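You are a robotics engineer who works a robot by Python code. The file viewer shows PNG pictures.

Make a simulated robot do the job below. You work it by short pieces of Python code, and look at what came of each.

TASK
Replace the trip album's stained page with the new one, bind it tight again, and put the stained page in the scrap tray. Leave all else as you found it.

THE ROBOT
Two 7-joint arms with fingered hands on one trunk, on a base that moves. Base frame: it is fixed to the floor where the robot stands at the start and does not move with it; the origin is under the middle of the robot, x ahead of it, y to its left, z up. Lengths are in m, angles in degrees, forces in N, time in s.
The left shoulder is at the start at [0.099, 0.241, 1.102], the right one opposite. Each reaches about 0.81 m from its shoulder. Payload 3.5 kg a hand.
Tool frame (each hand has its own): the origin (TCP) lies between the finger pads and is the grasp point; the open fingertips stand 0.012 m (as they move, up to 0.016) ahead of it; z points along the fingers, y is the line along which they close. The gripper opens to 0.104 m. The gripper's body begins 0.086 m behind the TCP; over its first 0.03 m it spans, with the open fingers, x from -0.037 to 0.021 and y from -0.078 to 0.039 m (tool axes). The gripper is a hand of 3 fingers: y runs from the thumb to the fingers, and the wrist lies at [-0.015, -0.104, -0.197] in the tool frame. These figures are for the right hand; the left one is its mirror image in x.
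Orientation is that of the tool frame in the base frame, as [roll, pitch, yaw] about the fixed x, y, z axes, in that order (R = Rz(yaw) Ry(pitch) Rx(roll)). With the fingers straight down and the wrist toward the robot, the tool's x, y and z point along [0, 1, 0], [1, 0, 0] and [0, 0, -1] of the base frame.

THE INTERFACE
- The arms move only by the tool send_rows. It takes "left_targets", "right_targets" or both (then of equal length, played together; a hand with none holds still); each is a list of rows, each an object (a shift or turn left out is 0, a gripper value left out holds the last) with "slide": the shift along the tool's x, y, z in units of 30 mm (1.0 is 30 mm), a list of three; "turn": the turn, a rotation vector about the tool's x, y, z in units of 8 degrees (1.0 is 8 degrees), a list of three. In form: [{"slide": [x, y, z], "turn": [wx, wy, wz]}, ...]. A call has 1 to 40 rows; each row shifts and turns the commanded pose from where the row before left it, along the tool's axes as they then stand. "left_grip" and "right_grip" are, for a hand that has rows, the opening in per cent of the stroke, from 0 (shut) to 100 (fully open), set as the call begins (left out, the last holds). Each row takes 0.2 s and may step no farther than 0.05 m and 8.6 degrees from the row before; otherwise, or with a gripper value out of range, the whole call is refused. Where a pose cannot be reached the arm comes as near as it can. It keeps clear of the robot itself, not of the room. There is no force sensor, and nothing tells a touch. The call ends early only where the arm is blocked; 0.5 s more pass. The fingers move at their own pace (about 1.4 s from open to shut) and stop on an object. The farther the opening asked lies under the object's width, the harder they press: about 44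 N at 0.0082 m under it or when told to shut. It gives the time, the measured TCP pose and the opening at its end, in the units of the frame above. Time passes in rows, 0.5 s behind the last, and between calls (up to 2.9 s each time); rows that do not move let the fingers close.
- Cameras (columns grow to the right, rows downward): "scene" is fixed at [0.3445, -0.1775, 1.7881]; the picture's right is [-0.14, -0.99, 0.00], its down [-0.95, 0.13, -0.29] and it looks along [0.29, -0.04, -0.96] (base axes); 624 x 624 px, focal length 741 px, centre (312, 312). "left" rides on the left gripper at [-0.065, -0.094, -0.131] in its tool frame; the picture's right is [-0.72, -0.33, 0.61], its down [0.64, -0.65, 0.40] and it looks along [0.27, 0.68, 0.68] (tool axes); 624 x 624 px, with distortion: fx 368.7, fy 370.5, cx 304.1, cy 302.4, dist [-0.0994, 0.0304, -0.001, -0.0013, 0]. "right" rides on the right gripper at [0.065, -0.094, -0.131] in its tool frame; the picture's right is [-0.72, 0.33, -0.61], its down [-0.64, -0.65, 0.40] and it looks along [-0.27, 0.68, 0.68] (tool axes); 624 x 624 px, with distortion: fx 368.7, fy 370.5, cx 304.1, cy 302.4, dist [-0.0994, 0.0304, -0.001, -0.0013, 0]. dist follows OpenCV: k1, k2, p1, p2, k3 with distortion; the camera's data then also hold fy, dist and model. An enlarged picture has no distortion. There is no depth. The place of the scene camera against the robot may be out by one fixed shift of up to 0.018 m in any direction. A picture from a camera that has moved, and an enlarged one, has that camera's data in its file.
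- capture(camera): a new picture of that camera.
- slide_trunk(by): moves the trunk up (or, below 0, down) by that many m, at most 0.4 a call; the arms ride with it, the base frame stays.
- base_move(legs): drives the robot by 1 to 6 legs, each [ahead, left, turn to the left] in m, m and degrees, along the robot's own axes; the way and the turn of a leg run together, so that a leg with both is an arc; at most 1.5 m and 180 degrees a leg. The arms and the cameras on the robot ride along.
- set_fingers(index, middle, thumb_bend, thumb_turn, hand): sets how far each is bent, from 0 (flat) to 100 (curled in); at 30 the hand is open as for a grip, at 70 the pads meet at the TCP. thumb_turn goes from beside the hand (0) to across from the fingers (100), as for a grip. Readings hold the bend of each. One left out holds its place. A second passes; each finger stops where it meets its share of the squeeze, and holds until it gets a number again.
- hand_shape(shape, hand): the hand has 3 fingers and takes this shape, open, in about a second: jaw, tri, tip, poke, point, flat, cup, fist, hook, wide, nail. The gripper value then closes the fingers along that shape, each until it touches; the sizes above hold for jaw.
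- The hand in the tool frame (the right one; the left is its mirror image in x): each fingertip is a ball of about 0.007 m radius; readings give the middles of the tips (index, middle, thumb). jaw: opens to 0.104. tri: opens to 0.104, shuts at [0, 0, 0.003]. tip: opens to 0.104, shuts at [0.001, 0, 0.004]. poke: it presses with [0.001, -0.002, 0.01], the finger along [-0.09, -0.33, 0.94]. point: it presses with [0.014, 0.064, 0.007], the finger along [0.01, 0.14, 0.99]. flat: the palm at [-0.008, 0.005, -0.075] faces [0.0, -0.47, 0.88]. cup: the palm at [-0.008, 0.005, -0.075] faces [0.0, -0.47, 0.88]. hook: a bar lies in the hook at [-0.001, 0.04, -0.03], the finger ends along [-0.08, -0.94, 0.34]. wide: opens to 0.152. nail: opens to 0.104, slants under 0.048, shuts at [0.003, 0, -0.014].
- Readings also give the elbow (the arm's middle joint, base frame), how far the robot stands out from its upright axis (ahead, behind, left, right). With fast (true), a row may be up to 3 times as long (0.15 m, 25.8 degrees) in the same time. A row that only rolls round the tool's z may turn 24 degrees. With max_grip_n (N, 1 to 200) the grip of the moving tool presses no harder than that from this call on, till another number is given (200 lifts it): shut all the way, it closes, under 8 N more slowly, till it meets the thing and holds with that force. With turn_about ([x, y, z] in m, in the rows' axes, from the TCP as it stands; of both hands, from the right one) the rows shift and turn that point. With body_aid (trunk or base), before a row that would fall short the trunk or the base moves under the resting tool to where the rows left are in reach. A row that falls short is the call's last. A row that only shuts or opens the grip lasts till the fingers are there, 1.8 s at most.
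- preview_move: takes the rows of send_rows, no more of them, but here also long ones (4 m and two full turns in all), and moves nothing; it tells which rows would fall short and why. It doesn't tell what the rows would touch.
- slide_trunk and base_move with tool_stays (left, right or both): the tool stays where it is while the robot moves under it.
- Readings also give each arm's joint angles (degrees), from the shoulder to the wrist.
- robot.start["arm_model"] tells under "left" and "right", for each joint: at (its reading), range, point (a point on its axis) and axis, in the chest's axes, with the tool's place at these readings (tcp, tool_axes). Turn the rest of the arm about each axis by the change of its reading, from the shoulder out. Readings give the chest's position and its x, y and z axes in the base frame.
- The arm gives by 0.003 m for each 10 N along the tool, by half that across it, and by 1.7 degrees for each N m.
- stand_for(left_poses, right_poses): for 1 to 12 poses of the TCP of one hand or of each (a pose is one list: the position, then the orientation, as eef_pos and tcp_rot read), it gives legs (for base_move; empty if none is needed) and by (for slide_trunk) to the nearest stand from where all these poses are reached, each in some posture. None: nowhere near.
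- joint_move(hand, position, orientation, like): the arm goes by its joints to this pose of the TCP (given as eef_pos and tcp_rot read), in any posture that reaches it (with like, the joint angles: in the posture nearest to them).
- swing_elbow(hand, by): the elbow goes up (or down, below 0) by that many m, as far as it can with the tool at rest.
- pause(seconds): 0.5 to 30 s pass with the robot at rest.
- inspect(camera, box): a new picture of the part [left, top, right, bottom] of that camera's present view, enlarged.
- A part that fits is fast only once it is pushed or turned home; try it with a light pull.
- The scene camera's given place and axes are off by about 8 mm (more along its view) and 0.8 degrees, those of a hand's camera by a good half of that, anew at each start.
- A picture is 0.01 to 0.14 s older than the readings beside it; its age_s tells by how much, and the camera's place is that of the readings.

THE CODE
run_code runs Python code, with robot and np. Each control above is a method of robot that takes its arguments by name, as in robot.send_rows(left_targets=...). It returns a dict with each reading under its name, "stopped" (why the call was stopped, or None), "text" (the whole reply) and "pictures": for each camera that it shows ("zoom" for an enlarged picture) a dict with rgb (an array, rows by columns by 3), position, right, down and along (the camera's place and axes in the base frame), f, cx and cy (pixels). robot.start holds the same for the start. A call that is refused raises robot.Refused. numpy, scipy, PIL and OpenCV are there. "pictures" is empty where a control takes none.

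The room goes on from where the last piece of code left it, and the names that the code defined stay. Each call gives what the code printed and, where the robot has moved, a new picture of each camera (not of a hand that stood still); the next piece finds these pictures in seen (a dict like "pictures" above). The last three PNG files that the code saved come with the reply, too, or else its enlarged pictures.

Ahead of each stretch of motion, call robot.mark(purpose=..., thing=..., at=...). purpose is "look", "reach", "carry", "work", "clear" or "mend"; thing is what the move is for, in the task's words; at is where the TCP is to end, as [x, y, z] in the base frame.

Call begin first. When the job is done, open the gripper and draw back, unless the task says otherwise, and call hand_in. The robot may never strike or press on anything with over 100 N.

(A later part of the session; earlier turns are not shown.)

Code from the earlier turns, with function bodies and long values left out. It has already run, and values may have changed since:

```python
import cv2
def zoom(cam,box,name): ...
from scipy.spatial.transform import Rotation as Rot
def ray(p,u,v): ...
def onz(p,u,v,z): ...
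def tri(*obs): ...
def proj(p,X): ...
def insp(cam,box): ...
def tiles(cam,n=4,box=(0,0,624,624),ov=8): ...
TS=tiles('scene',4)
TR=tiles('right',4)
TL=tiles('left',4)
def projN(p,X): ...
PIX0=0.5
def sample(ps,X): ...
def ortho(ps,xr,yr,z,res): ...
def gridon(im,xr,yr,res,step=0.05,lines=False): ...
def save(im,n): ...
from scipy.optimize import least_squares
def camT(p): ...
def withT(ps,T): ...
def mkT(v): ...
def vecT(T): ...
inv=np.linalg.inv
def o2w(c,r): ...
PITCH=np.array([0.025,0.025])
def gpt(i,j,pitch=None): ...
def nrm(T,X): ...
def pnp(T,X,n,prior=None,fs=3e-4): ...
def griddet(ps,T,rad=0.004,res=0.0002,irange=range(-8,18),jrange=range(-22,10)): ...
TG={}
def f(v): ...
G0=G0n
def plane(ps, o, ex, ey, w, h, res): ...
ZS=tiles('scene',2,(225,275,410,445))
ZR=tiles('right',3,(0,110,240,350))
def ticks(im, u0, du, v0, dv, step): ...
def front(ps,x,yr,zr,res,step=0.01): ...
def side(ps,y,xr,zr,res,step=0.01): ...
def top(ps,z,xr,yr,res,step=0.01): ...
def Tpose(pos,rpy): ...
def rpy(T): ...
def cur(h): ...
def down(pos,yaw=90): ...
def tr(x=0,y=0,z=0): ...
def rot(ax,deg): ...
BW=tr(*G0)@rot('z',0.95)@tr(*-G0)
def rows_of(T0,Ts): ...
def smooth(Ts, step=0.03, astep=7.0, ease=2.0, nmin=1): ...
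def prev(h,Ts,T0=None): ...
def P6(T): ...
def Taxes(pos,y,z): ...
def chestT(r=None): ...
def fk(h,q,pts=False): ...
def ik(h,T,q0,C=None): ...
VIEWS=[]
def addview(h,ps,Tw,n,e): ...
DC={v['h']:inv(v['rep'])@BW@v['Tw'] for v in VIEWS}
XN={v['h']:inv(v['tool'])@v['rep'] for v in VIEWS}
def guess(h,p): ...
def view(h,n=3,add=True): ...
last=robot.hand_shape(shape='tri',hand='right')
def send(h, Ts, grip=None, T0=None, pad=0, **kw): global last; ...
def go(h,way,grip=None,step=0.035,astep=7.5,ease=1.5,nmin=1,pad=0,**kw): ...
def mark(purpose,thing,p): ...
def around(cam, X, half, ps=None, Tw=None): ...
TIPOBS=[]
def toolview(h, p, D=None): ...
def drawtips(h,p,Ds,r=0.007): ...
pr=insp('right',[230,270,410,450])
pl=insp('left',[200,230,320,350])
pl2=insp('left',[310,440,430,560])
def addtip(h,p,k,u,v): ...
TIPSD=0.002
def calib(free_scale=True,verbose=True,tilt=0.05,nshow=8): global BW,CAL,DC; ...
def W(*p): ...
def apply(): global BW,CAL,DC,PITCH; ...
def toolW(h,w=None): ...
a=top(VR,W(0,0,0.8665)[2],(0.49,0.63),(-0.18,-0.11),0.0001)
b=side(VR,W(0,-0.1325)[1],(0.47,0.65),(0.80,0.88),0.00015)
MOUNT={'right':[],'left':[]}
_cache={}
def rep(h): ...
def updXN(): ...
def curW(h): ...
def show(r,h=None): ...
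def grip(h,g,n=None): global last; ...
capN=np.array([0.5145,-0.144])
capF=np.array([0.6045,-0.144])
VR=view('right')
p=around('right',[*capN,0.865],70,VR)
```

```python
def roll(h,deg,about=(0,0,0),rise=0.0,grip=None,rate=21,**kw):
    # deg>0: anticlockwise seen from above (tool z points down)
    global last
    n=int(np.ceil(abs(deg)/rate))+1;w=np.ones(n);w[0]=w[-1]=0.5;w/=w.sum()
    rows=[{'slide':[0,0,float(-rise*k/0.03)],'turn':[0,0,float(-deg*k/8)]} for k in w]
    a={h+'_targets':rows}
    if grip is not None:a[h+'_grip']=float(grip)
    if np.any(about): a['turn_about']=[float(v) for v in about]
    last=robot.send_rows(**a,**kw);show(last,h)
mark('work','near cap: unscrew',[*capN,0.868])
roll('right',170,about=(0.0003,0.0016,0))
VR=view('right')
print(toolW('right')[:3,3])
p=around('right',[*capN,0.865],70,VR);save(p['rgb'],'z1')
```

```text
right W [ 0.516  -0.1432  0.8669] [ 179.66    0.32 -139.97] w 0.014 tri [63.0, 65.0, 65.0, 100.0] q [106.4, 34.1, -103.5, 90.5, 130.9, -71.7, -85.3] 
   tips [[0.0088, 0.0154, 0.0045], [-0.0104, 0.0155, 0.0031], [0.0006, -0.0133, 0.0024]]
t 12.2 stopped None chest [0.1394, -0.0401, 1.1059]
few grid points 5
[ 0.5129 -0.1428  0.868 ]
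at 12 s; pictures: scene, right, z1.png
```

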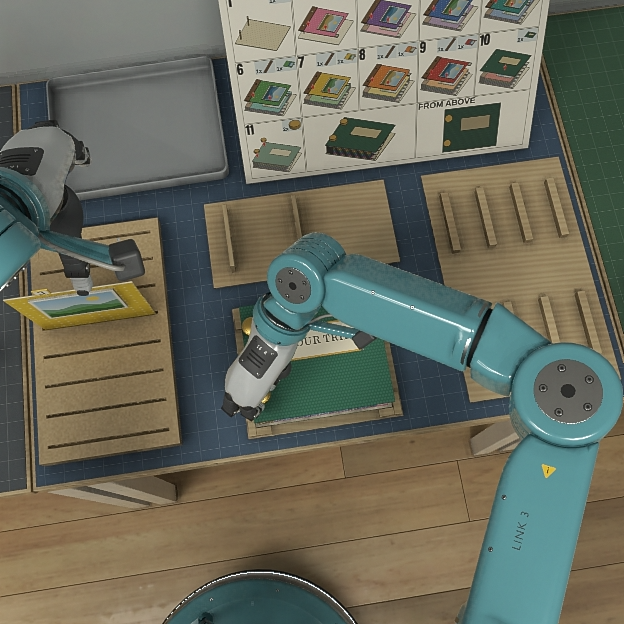

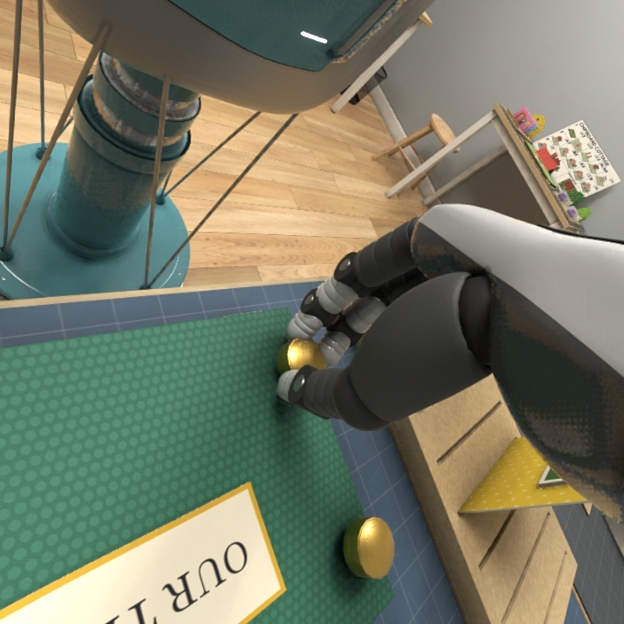

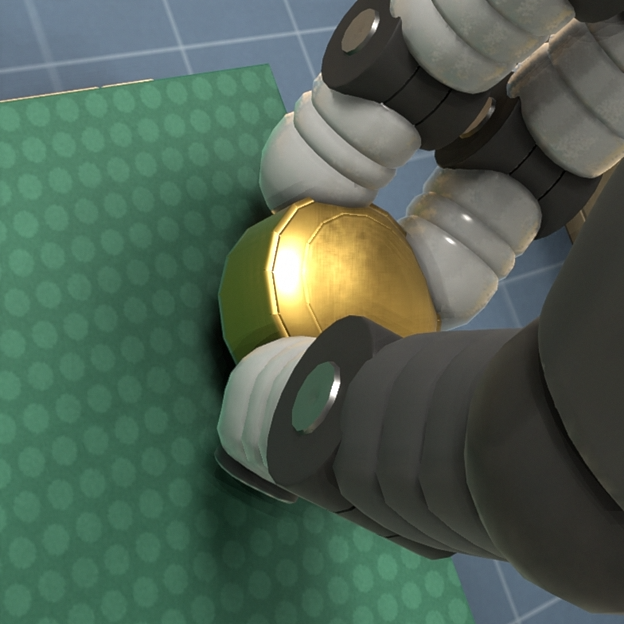

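```python
def hp(im,s1=1.0,s2=8):
    g=im.astype(np.float32).mean(2);return cv2.GaussianBlur(g,(0,0),s1)-cv2.GaussianBlur(g,(0,0),s2)
def pick(ps,c):
    best=None
    for p in ps:
        u,v,z=projN(p,np.array(c)[None]);h,w=p['rgb'].shape[:2];m=min(u[0],v[0],w-u[0],h-v[0])
        if z[0]>0 and m>4 and (best is None or m>best[0]): best=(m,p)
    return None if best is None else best[1]
def patch(p,c,H,res,ex=(1,0,0),ey=(0,1,0)):
    n=int(round(H/res));k=np.arange(-n,n+1)*res
    return sample(p,np.array(c)+k[:,None,None]*np.array(ex)+k[None,:,None]*np.array(ey))
def match(pref,ps,c,H=0.006,rad=0.0018,res=0.0002,cref=None):
    a=pick(pref,c if cref is None else cref);b=pick(ps,c)
    if a is None or b is None: return None
    I=patch(a,c if cref is None else cref,H,res);J=patch(b,c,H+rad,res)
    if (I.max(2)==0).any() or (J.max(2)==0).mean()>0.1: return None
    M=cv2.matchTemplate(hp(J),hp(I),cv2.TM_CCOEFF_NORMED);i,j=np.unravel_index(M.argmax(),M.shape);n=M.shape[0]
    if not(0<i<n-1 and 0<j<n-1): return None
    cx=M[i-1,j]-2*M[i,j]+M[i+1,j];cy=M[i,j-1]-2*M[i,j]+M[i,j+1]
    if max(cx,cy)>-0.01: return None
    d=np.array([i+0.5*(M[i-1,j]-M[i+1,j])/cx,j+0.5*(M[i,j-1]-M[i,j+1])/cy])-(n-1)/2
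    return d*res,M[i,j]
def gridpts(xr,yr,z,s=0.012):
    return [np.array([x,y,z]) for x in np.arange(xr[0],xr[1]+1e-9,s) for y in np.arange(yr[0],yr[1]+1e-9,s)]
ZS_=withT(ZS,TG['S']);ZR_=withT(ZR,TG['R']);TS_=withT(TS,TG['S']);TR_=withT(TR,TG['R']);TL_=withT(TL,TG['L'])
pts=[]
for c in gridpts((0.49,0.63),(-0.30,-0.17),0.855,0.02):
    m=match(ZS_,ZR_,c)
    if m and m[1]>0.7:
        o1=TG['S'][:3,3];o2=TG['R'][:3,3];d1=c-o1;d2=c+np.r_[m[0],0]-o2
        t=np.linalg.lstsq(np.stack([d1,-d2],1),o2-o1,rcond=None)[0];pts.append(o1+d1*t[0])
pts=np.array(pts);co=np.linalg.lstsq(np.c_[np.ones(len(pts)),pts[:,:2]-[0.56,-0.22]],pts[:,2],rcond=None)[0];print(len(pts),co)
ZC=co[0]
REFS={'cover':(ZS_,gridpts((0.49,0.63),(-0.305,-0.165),ZC)+gridpts((0.54,0.58),(-0.153,-0.14),ZC))}
def refine(ps,T,names,grid=True,rad=0.0018):
    for it in range(3):
        q=withT(ps,T);X=[];n=[]
        for k in names:
            for c in REFS[k][1]:
                m=match(REFS[k][0],q,c,rad=rad)
                if m and m[1]>0.72: X.append(c);n.append(nrm(T,c+np.r_[m[0],0])[0])
        nt=len(X)
        if grid:
            for a,b in griddet(ps,T,rad=0.003): X.append(gpt(*a));n.append(b)
        if len(X)<6: return None
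        X=np.array(X);n=np.array(n);T,e=pnp(T,X,n,prior=np.r_[[0.01]*3,[0.03]*3])
    return T,X,n,e,nt
def view(h,names=(),n=3,add=True,ps=None,wt=1):
    ps=tiles(h,n) if ps is None else ps
    T0=inv(BW)@rep(h)@DC[h];r=refine(ps,T0,names)
    if r is None: print('few points');return withT(ps,T0)
    T,X,nn,e,nt=r;d=vecT(inv(T0)@T)
    print(h,'pts',nt,len(X)-nt,'med %.2f max %.2f mrad'%(np.median(e)*1e3,e.max()*1e3),'vs guess: deg',np.degrees(d[:3]).round(2),'mm',((T[:3,3]-T0[:3,3])*1e3).round(1))
    if add: VIEWS.append(dict(h=h,rep=rep(h),tool=cur(h),Tw=T.copy(),t=last['clock'],wt=wt));print('tool by camera',toolW(h)[:3,3],rpy(toolW(h)).round(2))
    return withT(ps,T)
VR=view('right',['cover'],ps=VR)
def circ(im,p,c,r,col=(255,0,0),n=64):
    a=np.linspace(0,2*np.pi,n);X=np.array(c)+r*np.stack([np.cos(a),np.sin(a),0*a],1);u,v,_=projN(p,X)
    cv2.polylines(im,[np.round(np.stack([u-PIX0,v-PIX0],1)*16).astype(np.int32)],True,col,1,cv2.LINE_AA,4)
ims=[]
for c in (capN,capF):
    p=around('right',[*c,0.865],52,VR);im=p['rgb'].copy();circ(im,p,[*c,0.8575],0.0125);circ(im,p,[*c,0.8675],0.0125,(0,0,255));ims.append(im)
save(np.hstack(ims),'z1')
```

```text
46 [ 0.8543  0.0004 -0.0012]
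right pts 44 0 med 0.09 max 0.99 mrad vs guess: deg [-0.41 -0.    0.37] mm [-2.   0.8  1.3]
tool by camera [ 0.5152 -0.1428  0.8677] [ 179.84    0.2  -140.47]
at 12 s; pictures: z1.png
```

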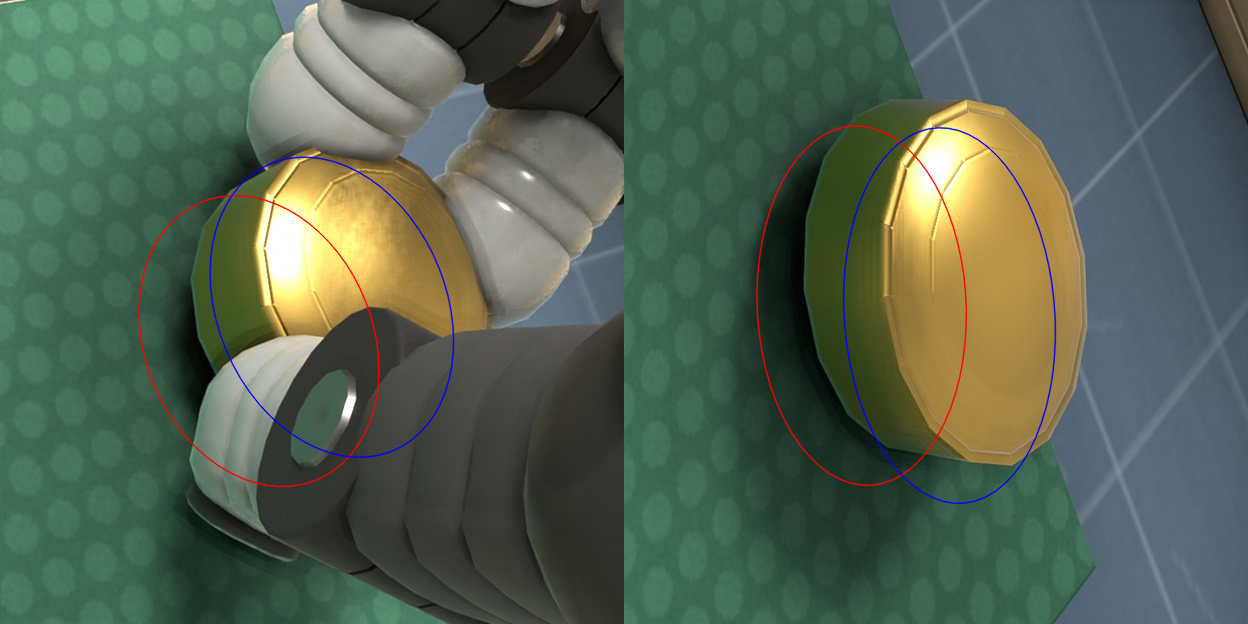

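```python
VIEWS.pop()
def coarse(ps,T,names,rad=0.008):
    q=withT(ps,T);ds=[]
    for k in names:
        if len(REFS[k])<3: continue
        for c in REFS[k][2]:
            m=match(REFS[k][0],q,c,H=0.012,rad=rad,res=0.0005)
            if m and m[1]>0.7: ds.append(m[0])
    if not ds: return T
    d=np.median(ds,0);T=T.copy();T[:2,3]-=d;print('coarse',len(ds),(d*1e3).round(1));return T
REFS['cover']=REFS['cover'][:2]+([np.array([x,y,ZC]) for x in (0.556,0.578,0.598) for y in (-0.19,-0.21,-0.235,-0.26,-0.28)],)
def view(h,names=(),n=3,add=True,ps=None,wt=1):
    ps=tiles(h,n) if ps is None else ps
    T0=inv(BW)@rep(h)@DC[h];r=refine(ps,coarse(ps,T0,names),names)
    if r is None: print('few points');return withT(ps,T0)
    T,X,nn,e,nt=r;d=vecT(inv(T0)@T)
    print(h,'pts',nt,len(X)-nt,'med %.2f max %.2f mrad'%(np.median(e)*1e3,e.max()*1e3),'vs guess: deg',np.degrees(d[:3]).round(2),'mm',((T[:3,3]-T0[:3,3])*1e3).round(1))
    if add: VIEWS.append(dict(h=h,rep=rep(h),tool=cur(h),Tw=T.copy(),t=last['clock'],wt=wt));print('tool by camera',toolW(h)[:3,3],rpy(toolW(h)).round(2))
    return withT(ps,T)
VR=view('right',['cover'],ps=VR)
ims=[]
for c in (capN,capF):
    p=around('right',[*c,0.865],52,VR);im=p['rgb'].copy();circ(im,p,[*c,0.8575],0.0125);circ(im,p,[*c,0.8675],0.0125,(0,0,255));ims.append(im)
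save(np.hstack(ims),'z1')
calib()
```

```text
coarse 2 [1.  3.9]
right pts 60 8 med 0.34 max 3.00 mrad vs guess: deg [-0.49  0.08  0.33] mm [-2.3 -3.3  1.2]
tool by camera [ 0.5152 -0.1468  0.8677] [ 179.86    0.31 -140.53]
yaw 0.79 tilt [0.02 0.04] t [ 6.5  3.6 -8.3] +- [0.4 0.4 1.3] pitch 0.02545 +- 0.00003
right [-0.5   0.36  0.05] [-5.4  0.9 -7.9] +- [0.8 0.6 0.8]
left [ 0.4  -0.34 -0.18] [-3.1  1.   4.2] +- [0.8 0.6 0.9]
[[ 0.07  0.   -0.07 -0.5   0.44  0.17]
 [ 0.04  0.03  0.05 -0.77  0.15 -0.17]
 [ 0.08 -0.03 -0.02  0.49 -0.28  0.38]
 [-0.01 -0.04 -0.06  0.76 -0.21  0.28]
 [ 0.13  0.02 -0.18 -0.56  0.28 -0.05]
 [ 0.03 -0.1  -0.01  0.34 -0.18 -0.36]
 [-0.32  0.12  0.28  0.04 -0.32 -0.35]]
tips [ 0.2  0.6  0.6  1.  -0.8  1.  -0.4  0.4]
at 12 s; pictures: z1.png
```

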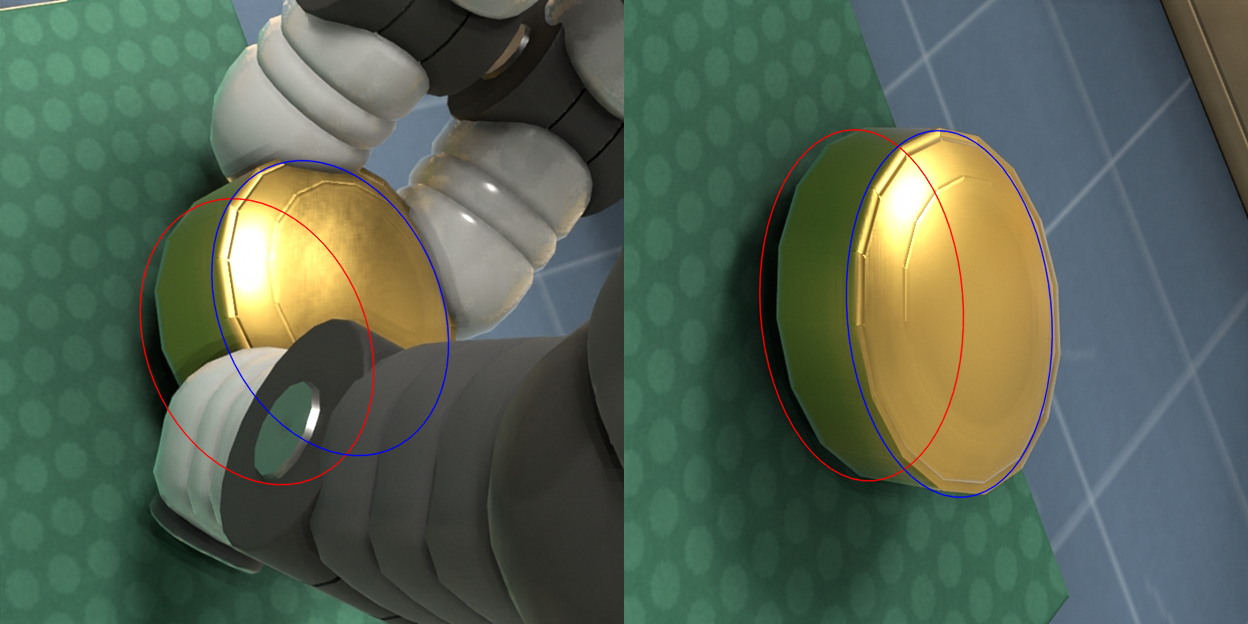

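```python
VIEWS[-1]['wt']=0.4
def sview(box=(225,275,410,445),n=2): return withT(tiles('scene',n,box),TG['S'])
S1=sview()
def shift_report(ref,now,pts,H=0.006):
    X=[];D=[]
    for c in pts:
        m=match(ref,now,c,H=H)
        if m and m[1]>0.8: X.append(c[:2]);D.append(m[0])
    X=np.array(X);D=np.array(D);c0=X.mean(0);Y=X-c0
    Am=np.zeros((2*len(X),3));Am[0::2,0]=1;Am[1::2,1]=1;Am[0::2,2]=-Y[:,1];Am[1::2,2]=Y[:,0]
    s=least_squares(lambda v:Am@v-D.ravel(),np.zeros(3),loss='soft_l1',f_scale=5e-5).x
    print(len(X),'centre',c0,'shift mm',(s[:2]*1e3).round(2),'yaw %.3f'%np.degrees(s[2]));return c0,s
shift_report(ZS_,S1,REFS['cover'][1])
rows_=[]
for c in (capN,capF):
    xr=(c[0]-0.018,c[0]+0.018);yr=(c[1]-0.018,c[1]+0.018)
    ps=around('scene',[*c,0.865],52);pr_=around('right',[*c,0.865],52,VR)
    ims=[]
    for v in (ZS_,ps,pr_):
        im=top(v,0.868,xr,yr,0.00008,0.005);cv2.circle(im,(225,225),int(0.0125/0.00008),(255,0,0),1,cv2.LINE_AA);ims.append(im)
    rows_.append(np.hstack(ims))
save(np.vstack(rows_),'z1')
```

```text
73 centre [ 0.5237 -0.2419] shift mm [0.58 0.56] yaw -0.005
at 12 s; pictures: z1.png
```

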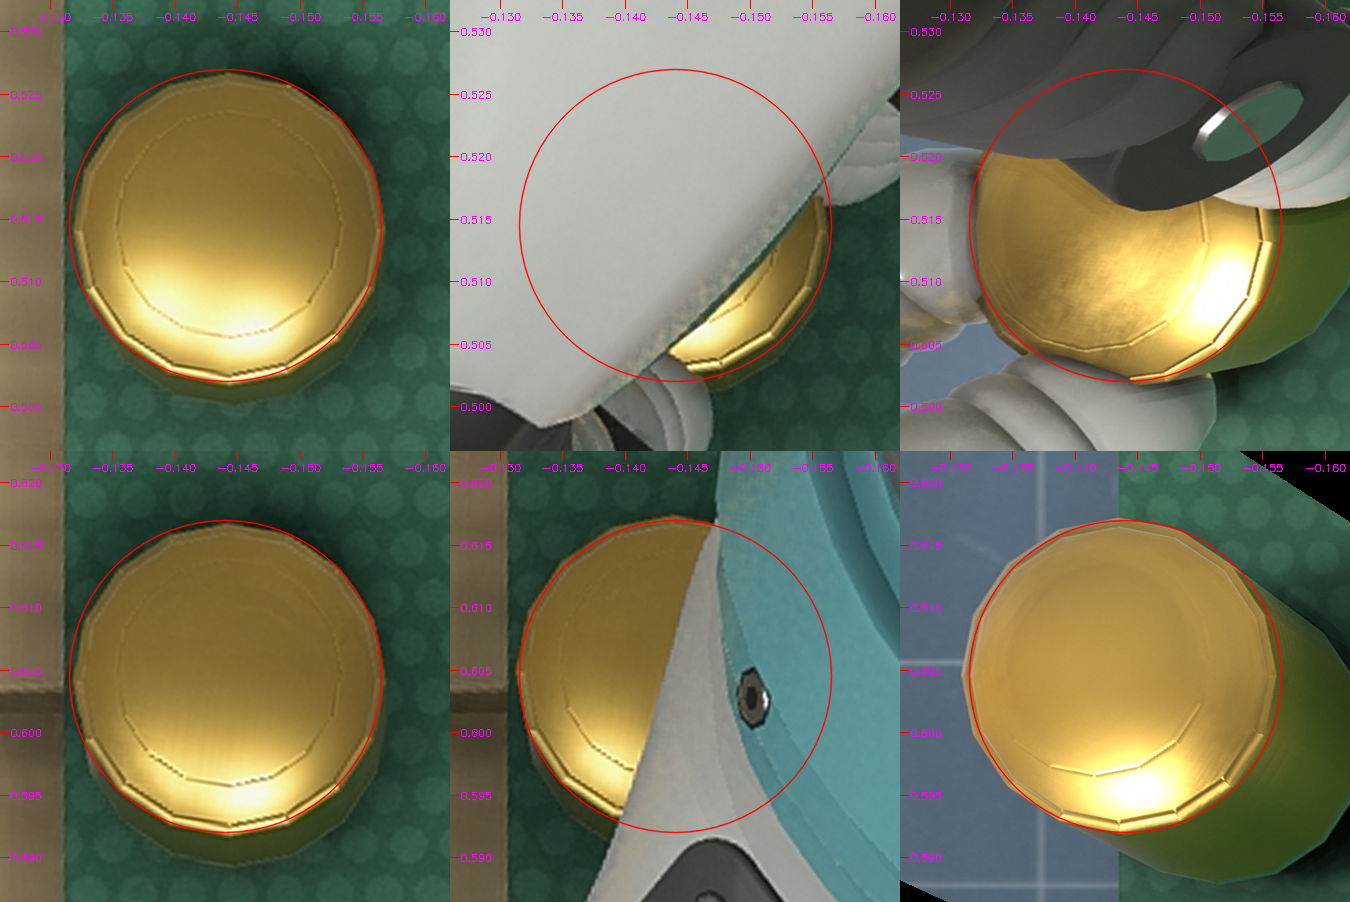

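```python
apply()
VRa=withT(VR,VIEWS[-1]['Tw'])
pa=insp('right',[230,290,370,430]);pa2=insp('right',[310,490,430,610])
def shiftW(h,d,n=2,**kw):
    T0=curW(h);return send(h,[tr(*(np.array(d)*(i+1)/n))@T0 for i in range(n)],T0=T0,**kw)
shiftW('right',[0,0,0.003],2)
pb=insp('right',[230,290,370,430]);pb2=insp('right',[310,490,430,610])
save(np.vstack([np.hstack([pa['rgb'],pb['rgb']]),np.hstack([pa2['rgb'],pb2['rgb']])]),'z1')
```

```text
right W [ 0.5157 -0.147   0.8695] [-179.94    0.12 -139.72] w 0.0135 tri [64.0, 64.0, 65.0, 100.0] q [106.5, 34.0, -103.3, 90.5, 130.8, -72.0, -84.9] 
   tips [[0.0102, 0.0145, 0.0041], [-0.0104, 0.0149, 0.0037], [0.0006, -0.0133, 0.0024]]
t 13.0 stopped None chest [0.1397, -0.0399, 1.1058]
at 13 s; pictures: scene, z1.png
```

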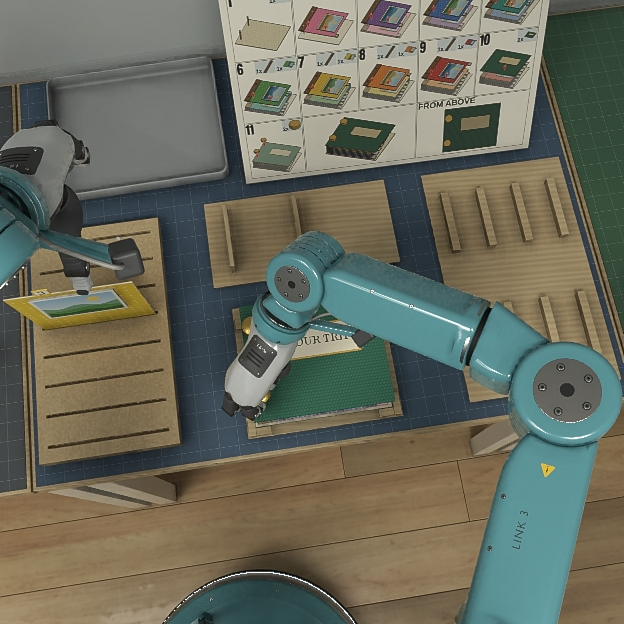

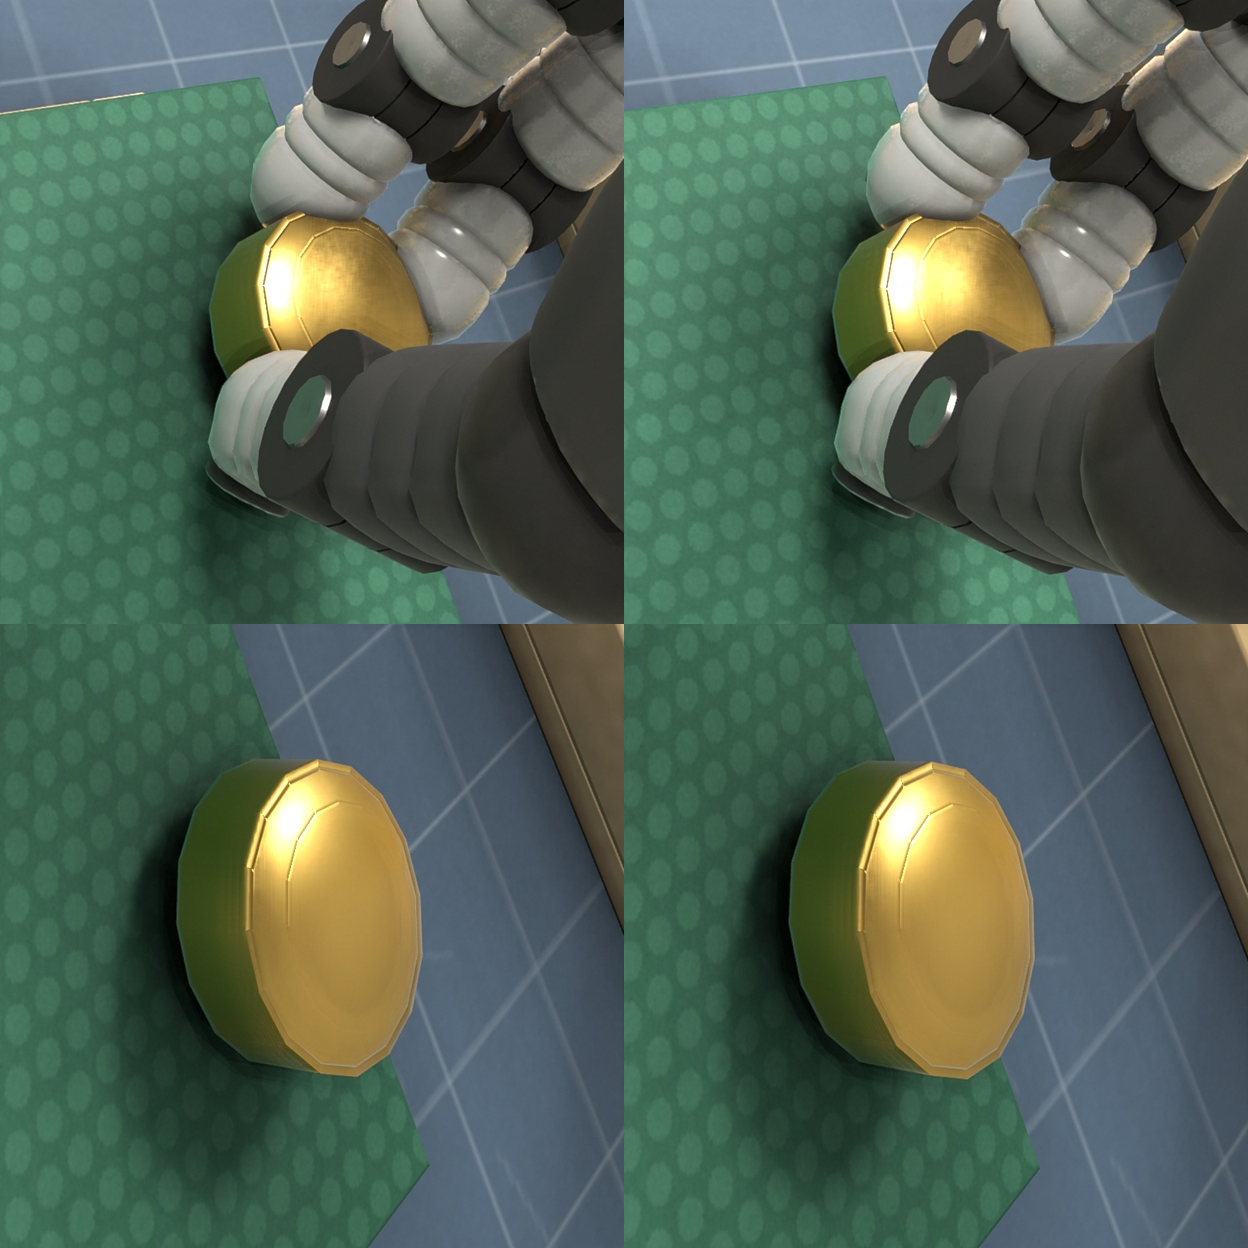

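```python
shiftW('right',[0,0,-0.003],2)
ZERO={'slide':[0,0,0],'turn':[0,0,0]}
def rollrows(deg,rate=21,dW=None,T0=None):
    n=int(np.ceil(abs(deg)/rate))+1;w=np.ones(n);w[0]=w[-1]=0.5;w/=w.sum()
    return [{'slide':[0,0,0],'turn':[0,0,float(-deg*k/8)]} for k in w]
def rawsend(h,rows,g=None,**kw):
    global last
    a={h+'_targets':rows}
    if g is not None:a[h+'_grip']=float(g)
    last=robot.send_rows(**a,**kw);show(last,h)
rawsend('right',[ZERO]+rollrows(-170),36,turn_about=[0.0003,0.0016,0])
VR=view('right')
pa=around('right',[*capN,0.86],52,VR);pb=around('right',[*capF,0.86],52,VR)
save(np.hstack([pa['rgb'],pb['rgb']]),'z1')
save(side([pa,pb]+VR,-0.1315,(0.47,0.65),(0.80,0.88),0.00012),'z2')
```

```text
right W [ 0.5156 -0.1478  0.8674] [ 179.92    0.09 -139.7 ] w 0.0134 tri [64.0, 64.0, 65.0, 100.0] q [106.3, 33.9, -103.2, 90.4, 130.6, -72.0, -84.9] 
   tips [[0.0102, 0.0145, 0.0041], [-0.0094, 0.0151, 0.0032], [0.0006, -0.0133, 0.0024]]
t 13.5 stopped None chest [0.1394, -0.04, 1.1059]
right W [ 0.5139 -0.1476  0.8679] [179.52   0.06  50.59] w 0.0379 tri [55.0, 56.0, 55.0, 100.0] q [111.2, 20.1, -107.5, 122.1, 65.4, -102.6, 140.7] 
   tips [[0.0093, 0.0257, 0.0045], [-0.0085, 0.0264, 0.0042], [-0.0002, -0.0272, 0.0024]]
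t 17.5 stopped None chest [0.1393, -0.0401, 1.1064]
right pts 0 58 med 0.63 max 2.15 mrad vs guess: deg [-0.04 -0.11  0.04] mm [-1.1  1.2  0.7]
tool by camera [ 0.5128 -0.1461  0.8683] [179.61  -0.03  50.58]
at 18 s; pictures: scene, right, z1.png, z2.png
```

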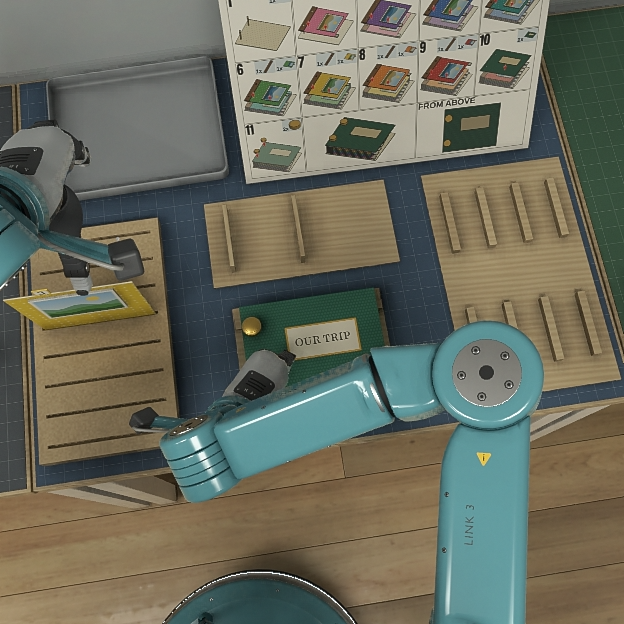

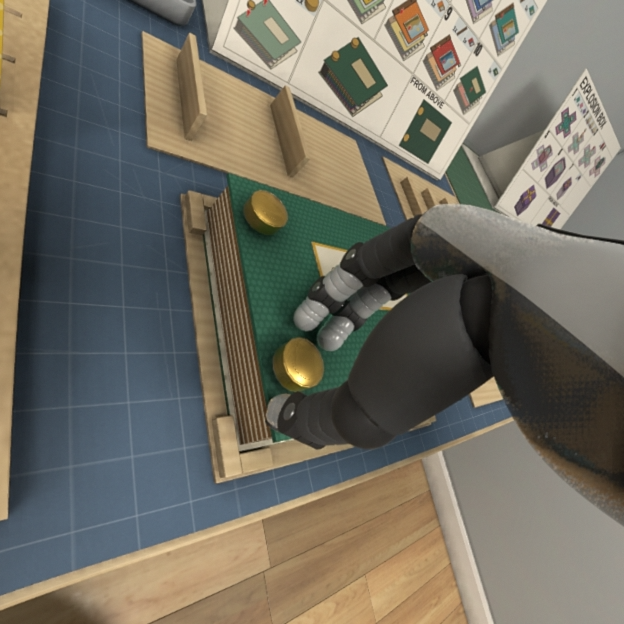

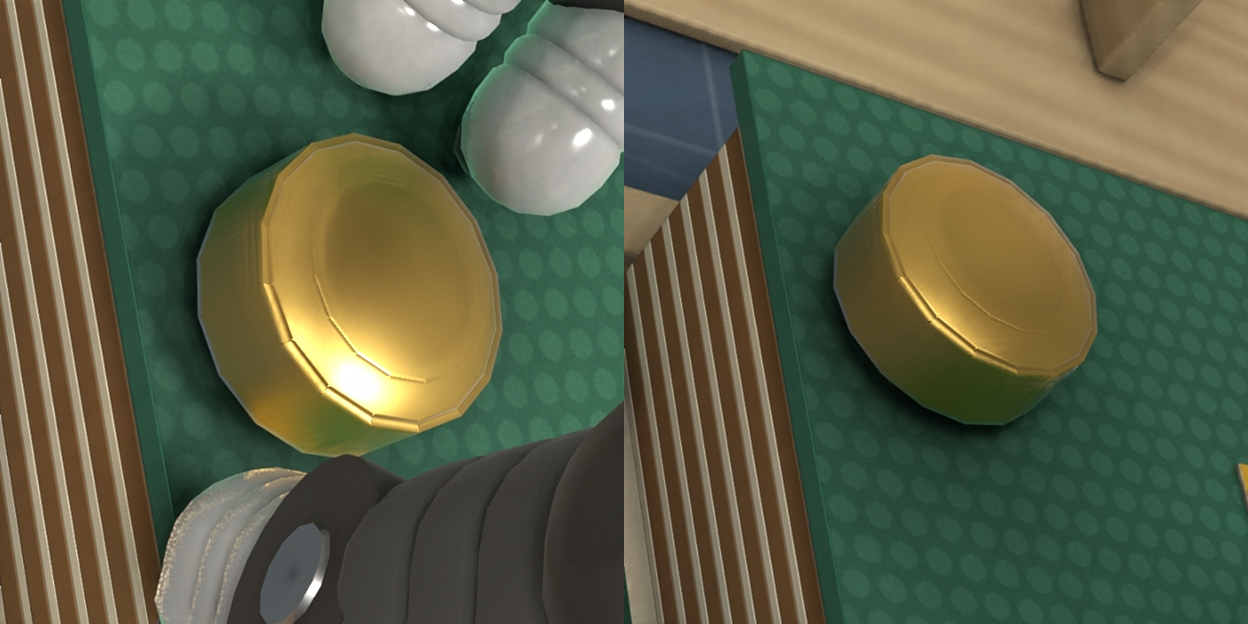

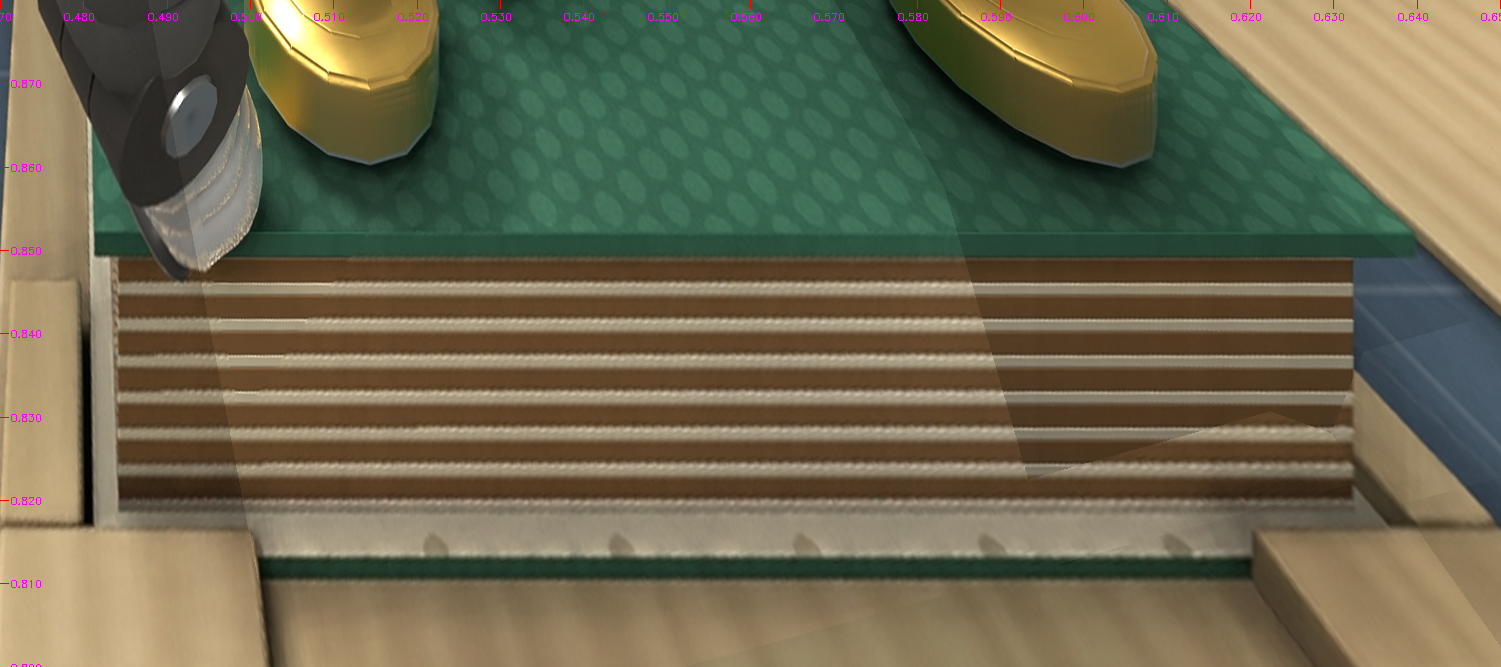

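```python
VIEWS[6]['Tw'][:2,3]+=[0.00058,0.00056]
calib();apply();updXN()
for w in VIEWS[4:]: print(w['t'],toolW('right',w)[:3,3],rpy(toolW('right',w)).round(2))
VR=withT(VR,VIEWS[-1]['Tw']);ZS_=withT(ZS,TG['S'])
pa=withT(pa,VIEWS[-1]['Tw']);pb=withT(pb,VIEWS[-1]['Tw'])
ims=[]
for c,v in ((capN,pa),(capF,pb)):
    xr=(c[0]-0.018,c[0]+0.018);yr=(c[1]-0.018,c[1]+0.018)
    for vv in (ZS_,v):
        im=top(vv,0.868,xr,yr,0.0001,0.005);cv2.circle(im,(180,180),125,(255,0,0),1,cv2.LINE_AA);ims.append(im[:360,:360])
save(np.hstack(ims),'z1')
T0=curW('right')
r=robot.preview_move(right_targets=rollrows(230,rate=10));print(r['text'])
r=robot.preview_move(right_targets=rollrows(-40,rate=5));print(r['text'])
```

```text
yaw 0.82 tilt [-0.01  0.03] t [ 6.2  2.7 -8.1] +- [0.6 0.6 1.3] pitch 0.02545 +- 0.00004
right [-0.43  0.34 -0.02] [-4.8  1.6 -8.1] +- [0.9 0.7 0.9]
left [ 0.4  -0.34 -0.23] [-2.6  0.9  3.6] +- [0.9 0.7 1.1]
[[ 0.01  0.04 -0.04 -0.49  0.46  0.13]
 [ 0.04  0.03  0.05 -0.71  0.16 -0.17]
 [ 0.02  0.02  0.01  0.52 -0.31  0.32]
 [-0.01 -0.03 -0.06  0.77 -0.23  0.28]
 [ 0.09  0.06 -0.14 -0.42  0.03  0.42]
 [-0.   -0.05  0.04  0.49 -0.43  0.13]
 [-0.16  0.04  0.13 -0.21 -0.35 -0.24]
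 [-0.07 -0.07  0.08 -0.12  0.38 -1.13]]
tips [-0.3  0.2  0.   0.6 -1.2  1.1 -0.8  0.5]
6.0 [ 0.5118 -0.1471  0.907 ] [-179.95    0.03   49.98]
9.4 [ 0.5125 -0.1442  0.8684] [179.9   -0.03  50.46]
12.2 [ 0.5158 -0.1452  0.868 ] [ 179.79    0.32 -140.34]
17.5 [ 0.5133 -0.1458  0.868 ] [179.63  -0.05  50.42]
every row is in reach
right fingertips at the last pose, as now bent (base frame): [[0.496, -0.158, 0.856], [0.492, -0.14, 0.856], [0.546, -0.139, 0.857]]
every row is in reach
right fingertips at the last pose, as now bent (base frame): [[0.533, -0.168, 0.856], [0.516, -0.171, 0.856], [0.514, -0.117, 0.857]]
at 18 s; pictures: scene, z1.png
```

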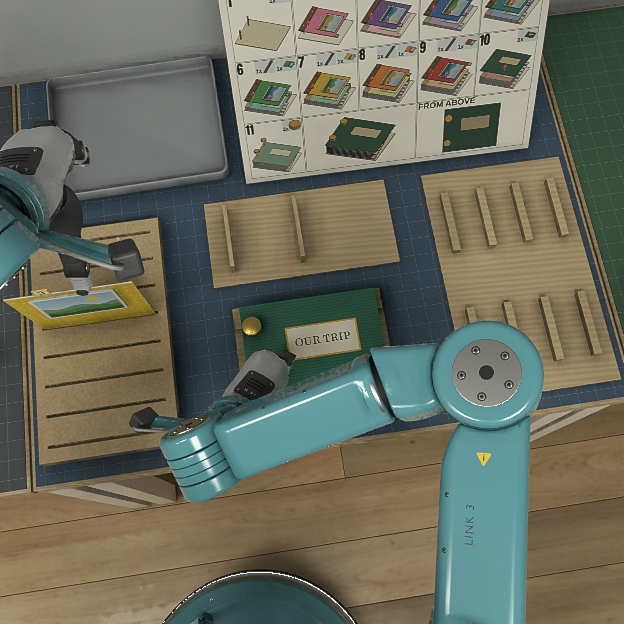

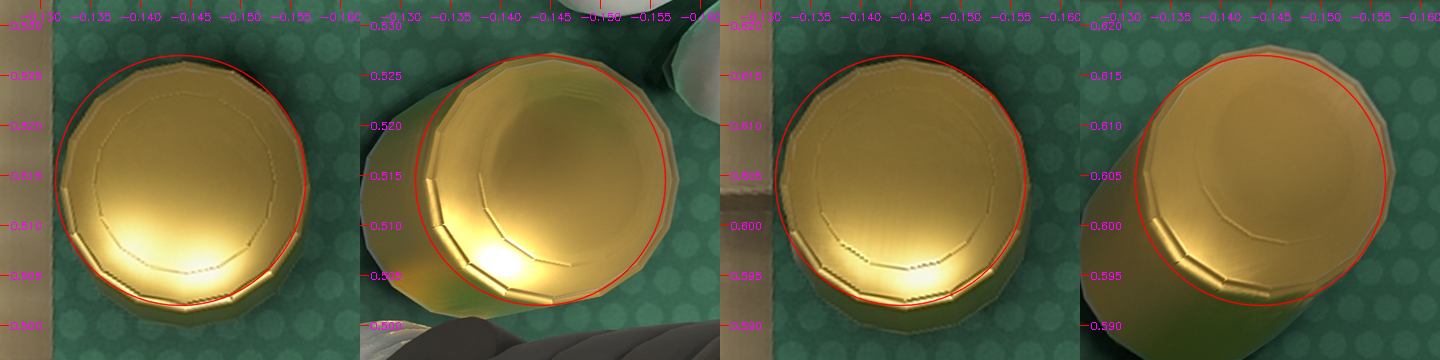

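```python
a=insp('right',[205,0,305,100]);b=insp('left',[385,110,465,190]);c=insp('left',[465,180,545,260]);d=insp('right',[300,30,400,130])
save(np.vstack([np.hstack([a['rgb'],b['rgb']]),np.hstack([c['rgb'],d['rgb']])]),'z1')
a=insp('scene',[225,0,300,75]);b=insp('scene',[245,110,320,185])
save(np.hstack([a['rgb'],b['rgb']]),'z2')
```

```text
at 18 s; pictures: z1.png, z2.png
```

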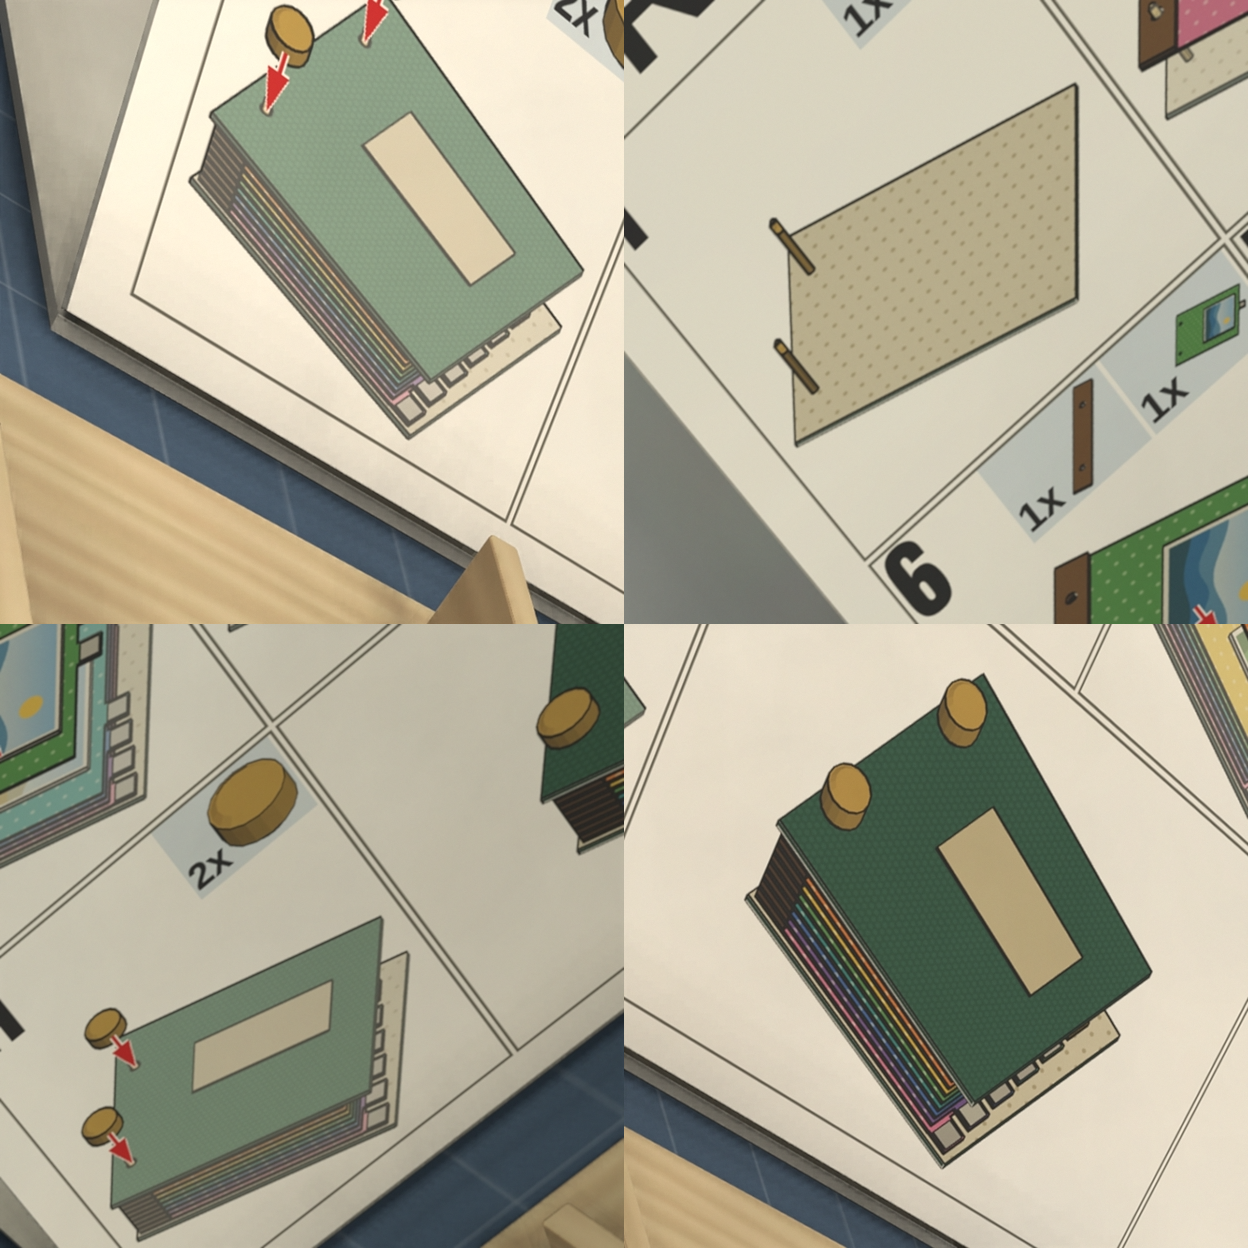

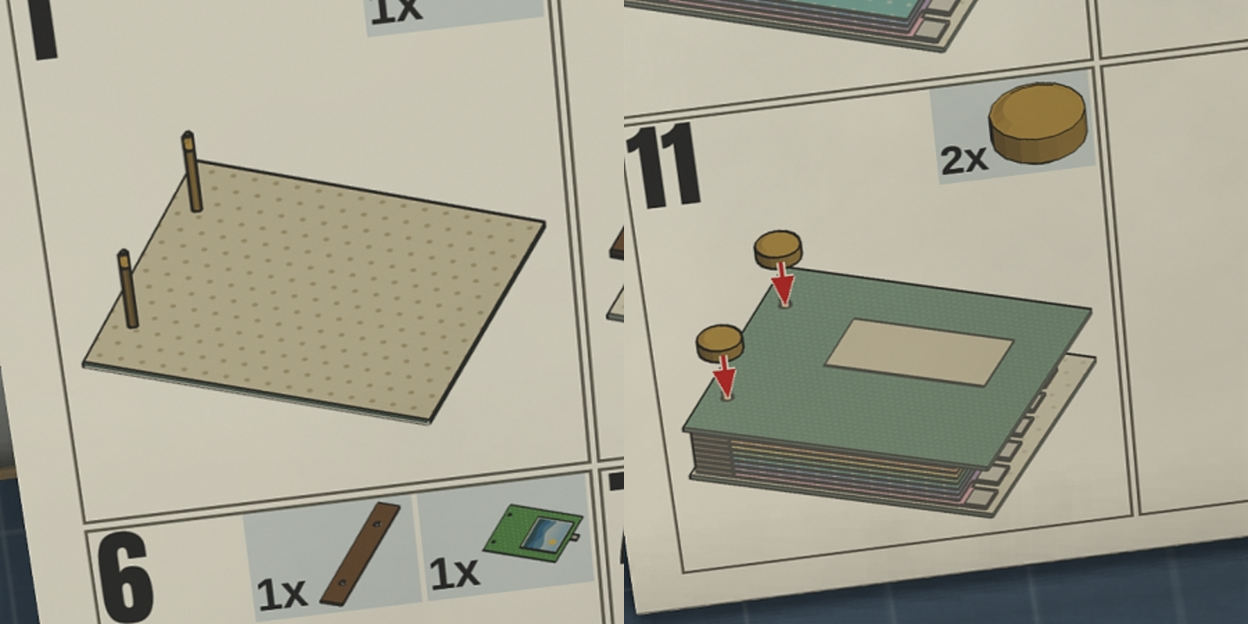

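```python
capN=np.array([0.5144,-0.1440]);capF=np.array([0.6047,-0.1440])
def poke(P,yaw,h='right'):
    f=np.array([-0.09 if h=='right' else 0.09,-0.33,0.94]);f/=np.linalg.norm(f)
    ax=np.cross(f,[0,0,1]);Rr=Rot.from_rotvec(ax/np.linalg.norm(ax)*np.arccos(f[2])).as_matrix()
    T=down([0,0,0],yaw);T[:3,:3]=T[:3,:3]@Rr
    T[:3,3]=np.array(P)-T[:3,:3]@[0.001,-0.002,0.010];return T
def both(wl,wr,dl=0,dr=0,**k):
    Tl,Tr=curW('left'),curW('right')
    a=[Tl]*dl+smooth([Tl]+wl,**k);b=[Tr]*dr+smooth([Tr]+wr,**k);n=max(len(a),len(b))
    a+=[a[-1]]*(n-len(a));b+=[b[-1]]*(n-len(b));return a,b,rows_of(Tl,a),rows_of(Tr,b)
Tr=curW('right');Tl=curW('left');print(Tl[:3,3],rpy(Tl))
HP=np.array([0.5595,-0.212,ZC])
for yl in (40,60,80):
    for c in (capN,capF):
        q,e,ea,m=ik('left',BW@down([*c,0.868],yl),np.array(last['left_joint angles']));print(yl,c,q.round(0),round(e,1),round(m),(chestT()@np.r_[fk('left',q,True)[1][3],1])[:3])
for yr in (140,160,180):
    q,e,ea,m=ik('right',BW@poke(HP,yr),np.array(last['right_joint angles']));print(yr,q.round(0),round(e,1),round(m),(chestT()@np.r_[fk('right',q,True)[1][3],1])[:3])
a,b,ra,rb=both([down([0.53,-0.10,1.02],70),down([*capN,0.905],60)],[tr(0,-0.008,0.03)@Tr@rot('z',-10),poke(HP+[0,0,0.035],160)],dl=8,step=0.035,astep=8.2,ease=1.5)
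print(len(a));print(robot.preview_move(left_targets=ra,right_targets=rb)['text'])
```

```text
[ 0.6187 -0.0225  1.2087] [179.941   -0.1595  89.3097]
40 [ 0.5144 -0.144 ] [ 87.  10. -82. 104.  50. -72.  46.] 0.0 33 [0.4498 0.2228 1.0221]
40 [ 0.6047 -0.144 ] [ 86.   6. -76.  83.  56. -66.  26.] 0.0 29 [0.4504 0.2039 1.0212]
60 [ 0.5144 -0.144 ] [ 92.   5. -88. 105.  45. -81.  72.] 0.0 28 [0.4559 0.1998 1.0449]
60 [ 0.6047 -0.144 ] [ 89.   3. -81.  86.  46. -73.  54.] 0.0 26 [0.4534 0.1907 1.0336]
80 [ 0.5144 -0.144 ] [ 98.  -1. -94. 102.  48. -90.  95.] 0.0 22 [0.4581 0.1651 1.0745]
80 [ 0.6047 -0.144 ] [ 93.  -2. -87.  83.  44. -83.  77.] 0.0 21 [0.4549 0.1636 1.0517]
140 [ 79.  68. -81. 117.  87. -26.  -7.] 0.0 27 [ 0.2888 -0.5496  1.0505]
160 [ 107.   61. -113.  102.  -34.   32.  112.] 0.0 34 [ 0.3311 -0.5301  1.1022]
180 [ 102.   52. -108.   86.  -28.   56.   96.] 0.0 39 [ 0.368  -0.5     1.0917]
20
every row is in reach
left fingertips at the last pose, as now bent (base frame): [[0.569, -0.179, 0.892], [0.578, -0.164, 0.891], [0.47, -0.116, 0.893]]
right fingertips at the last pose, as now bent (base frame): [[0.567, -0.183, 0.897], [0.584, -0.189, 0.895], [0.558, -0.233, 0.88]]
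at 18 s; pictures: scene
```

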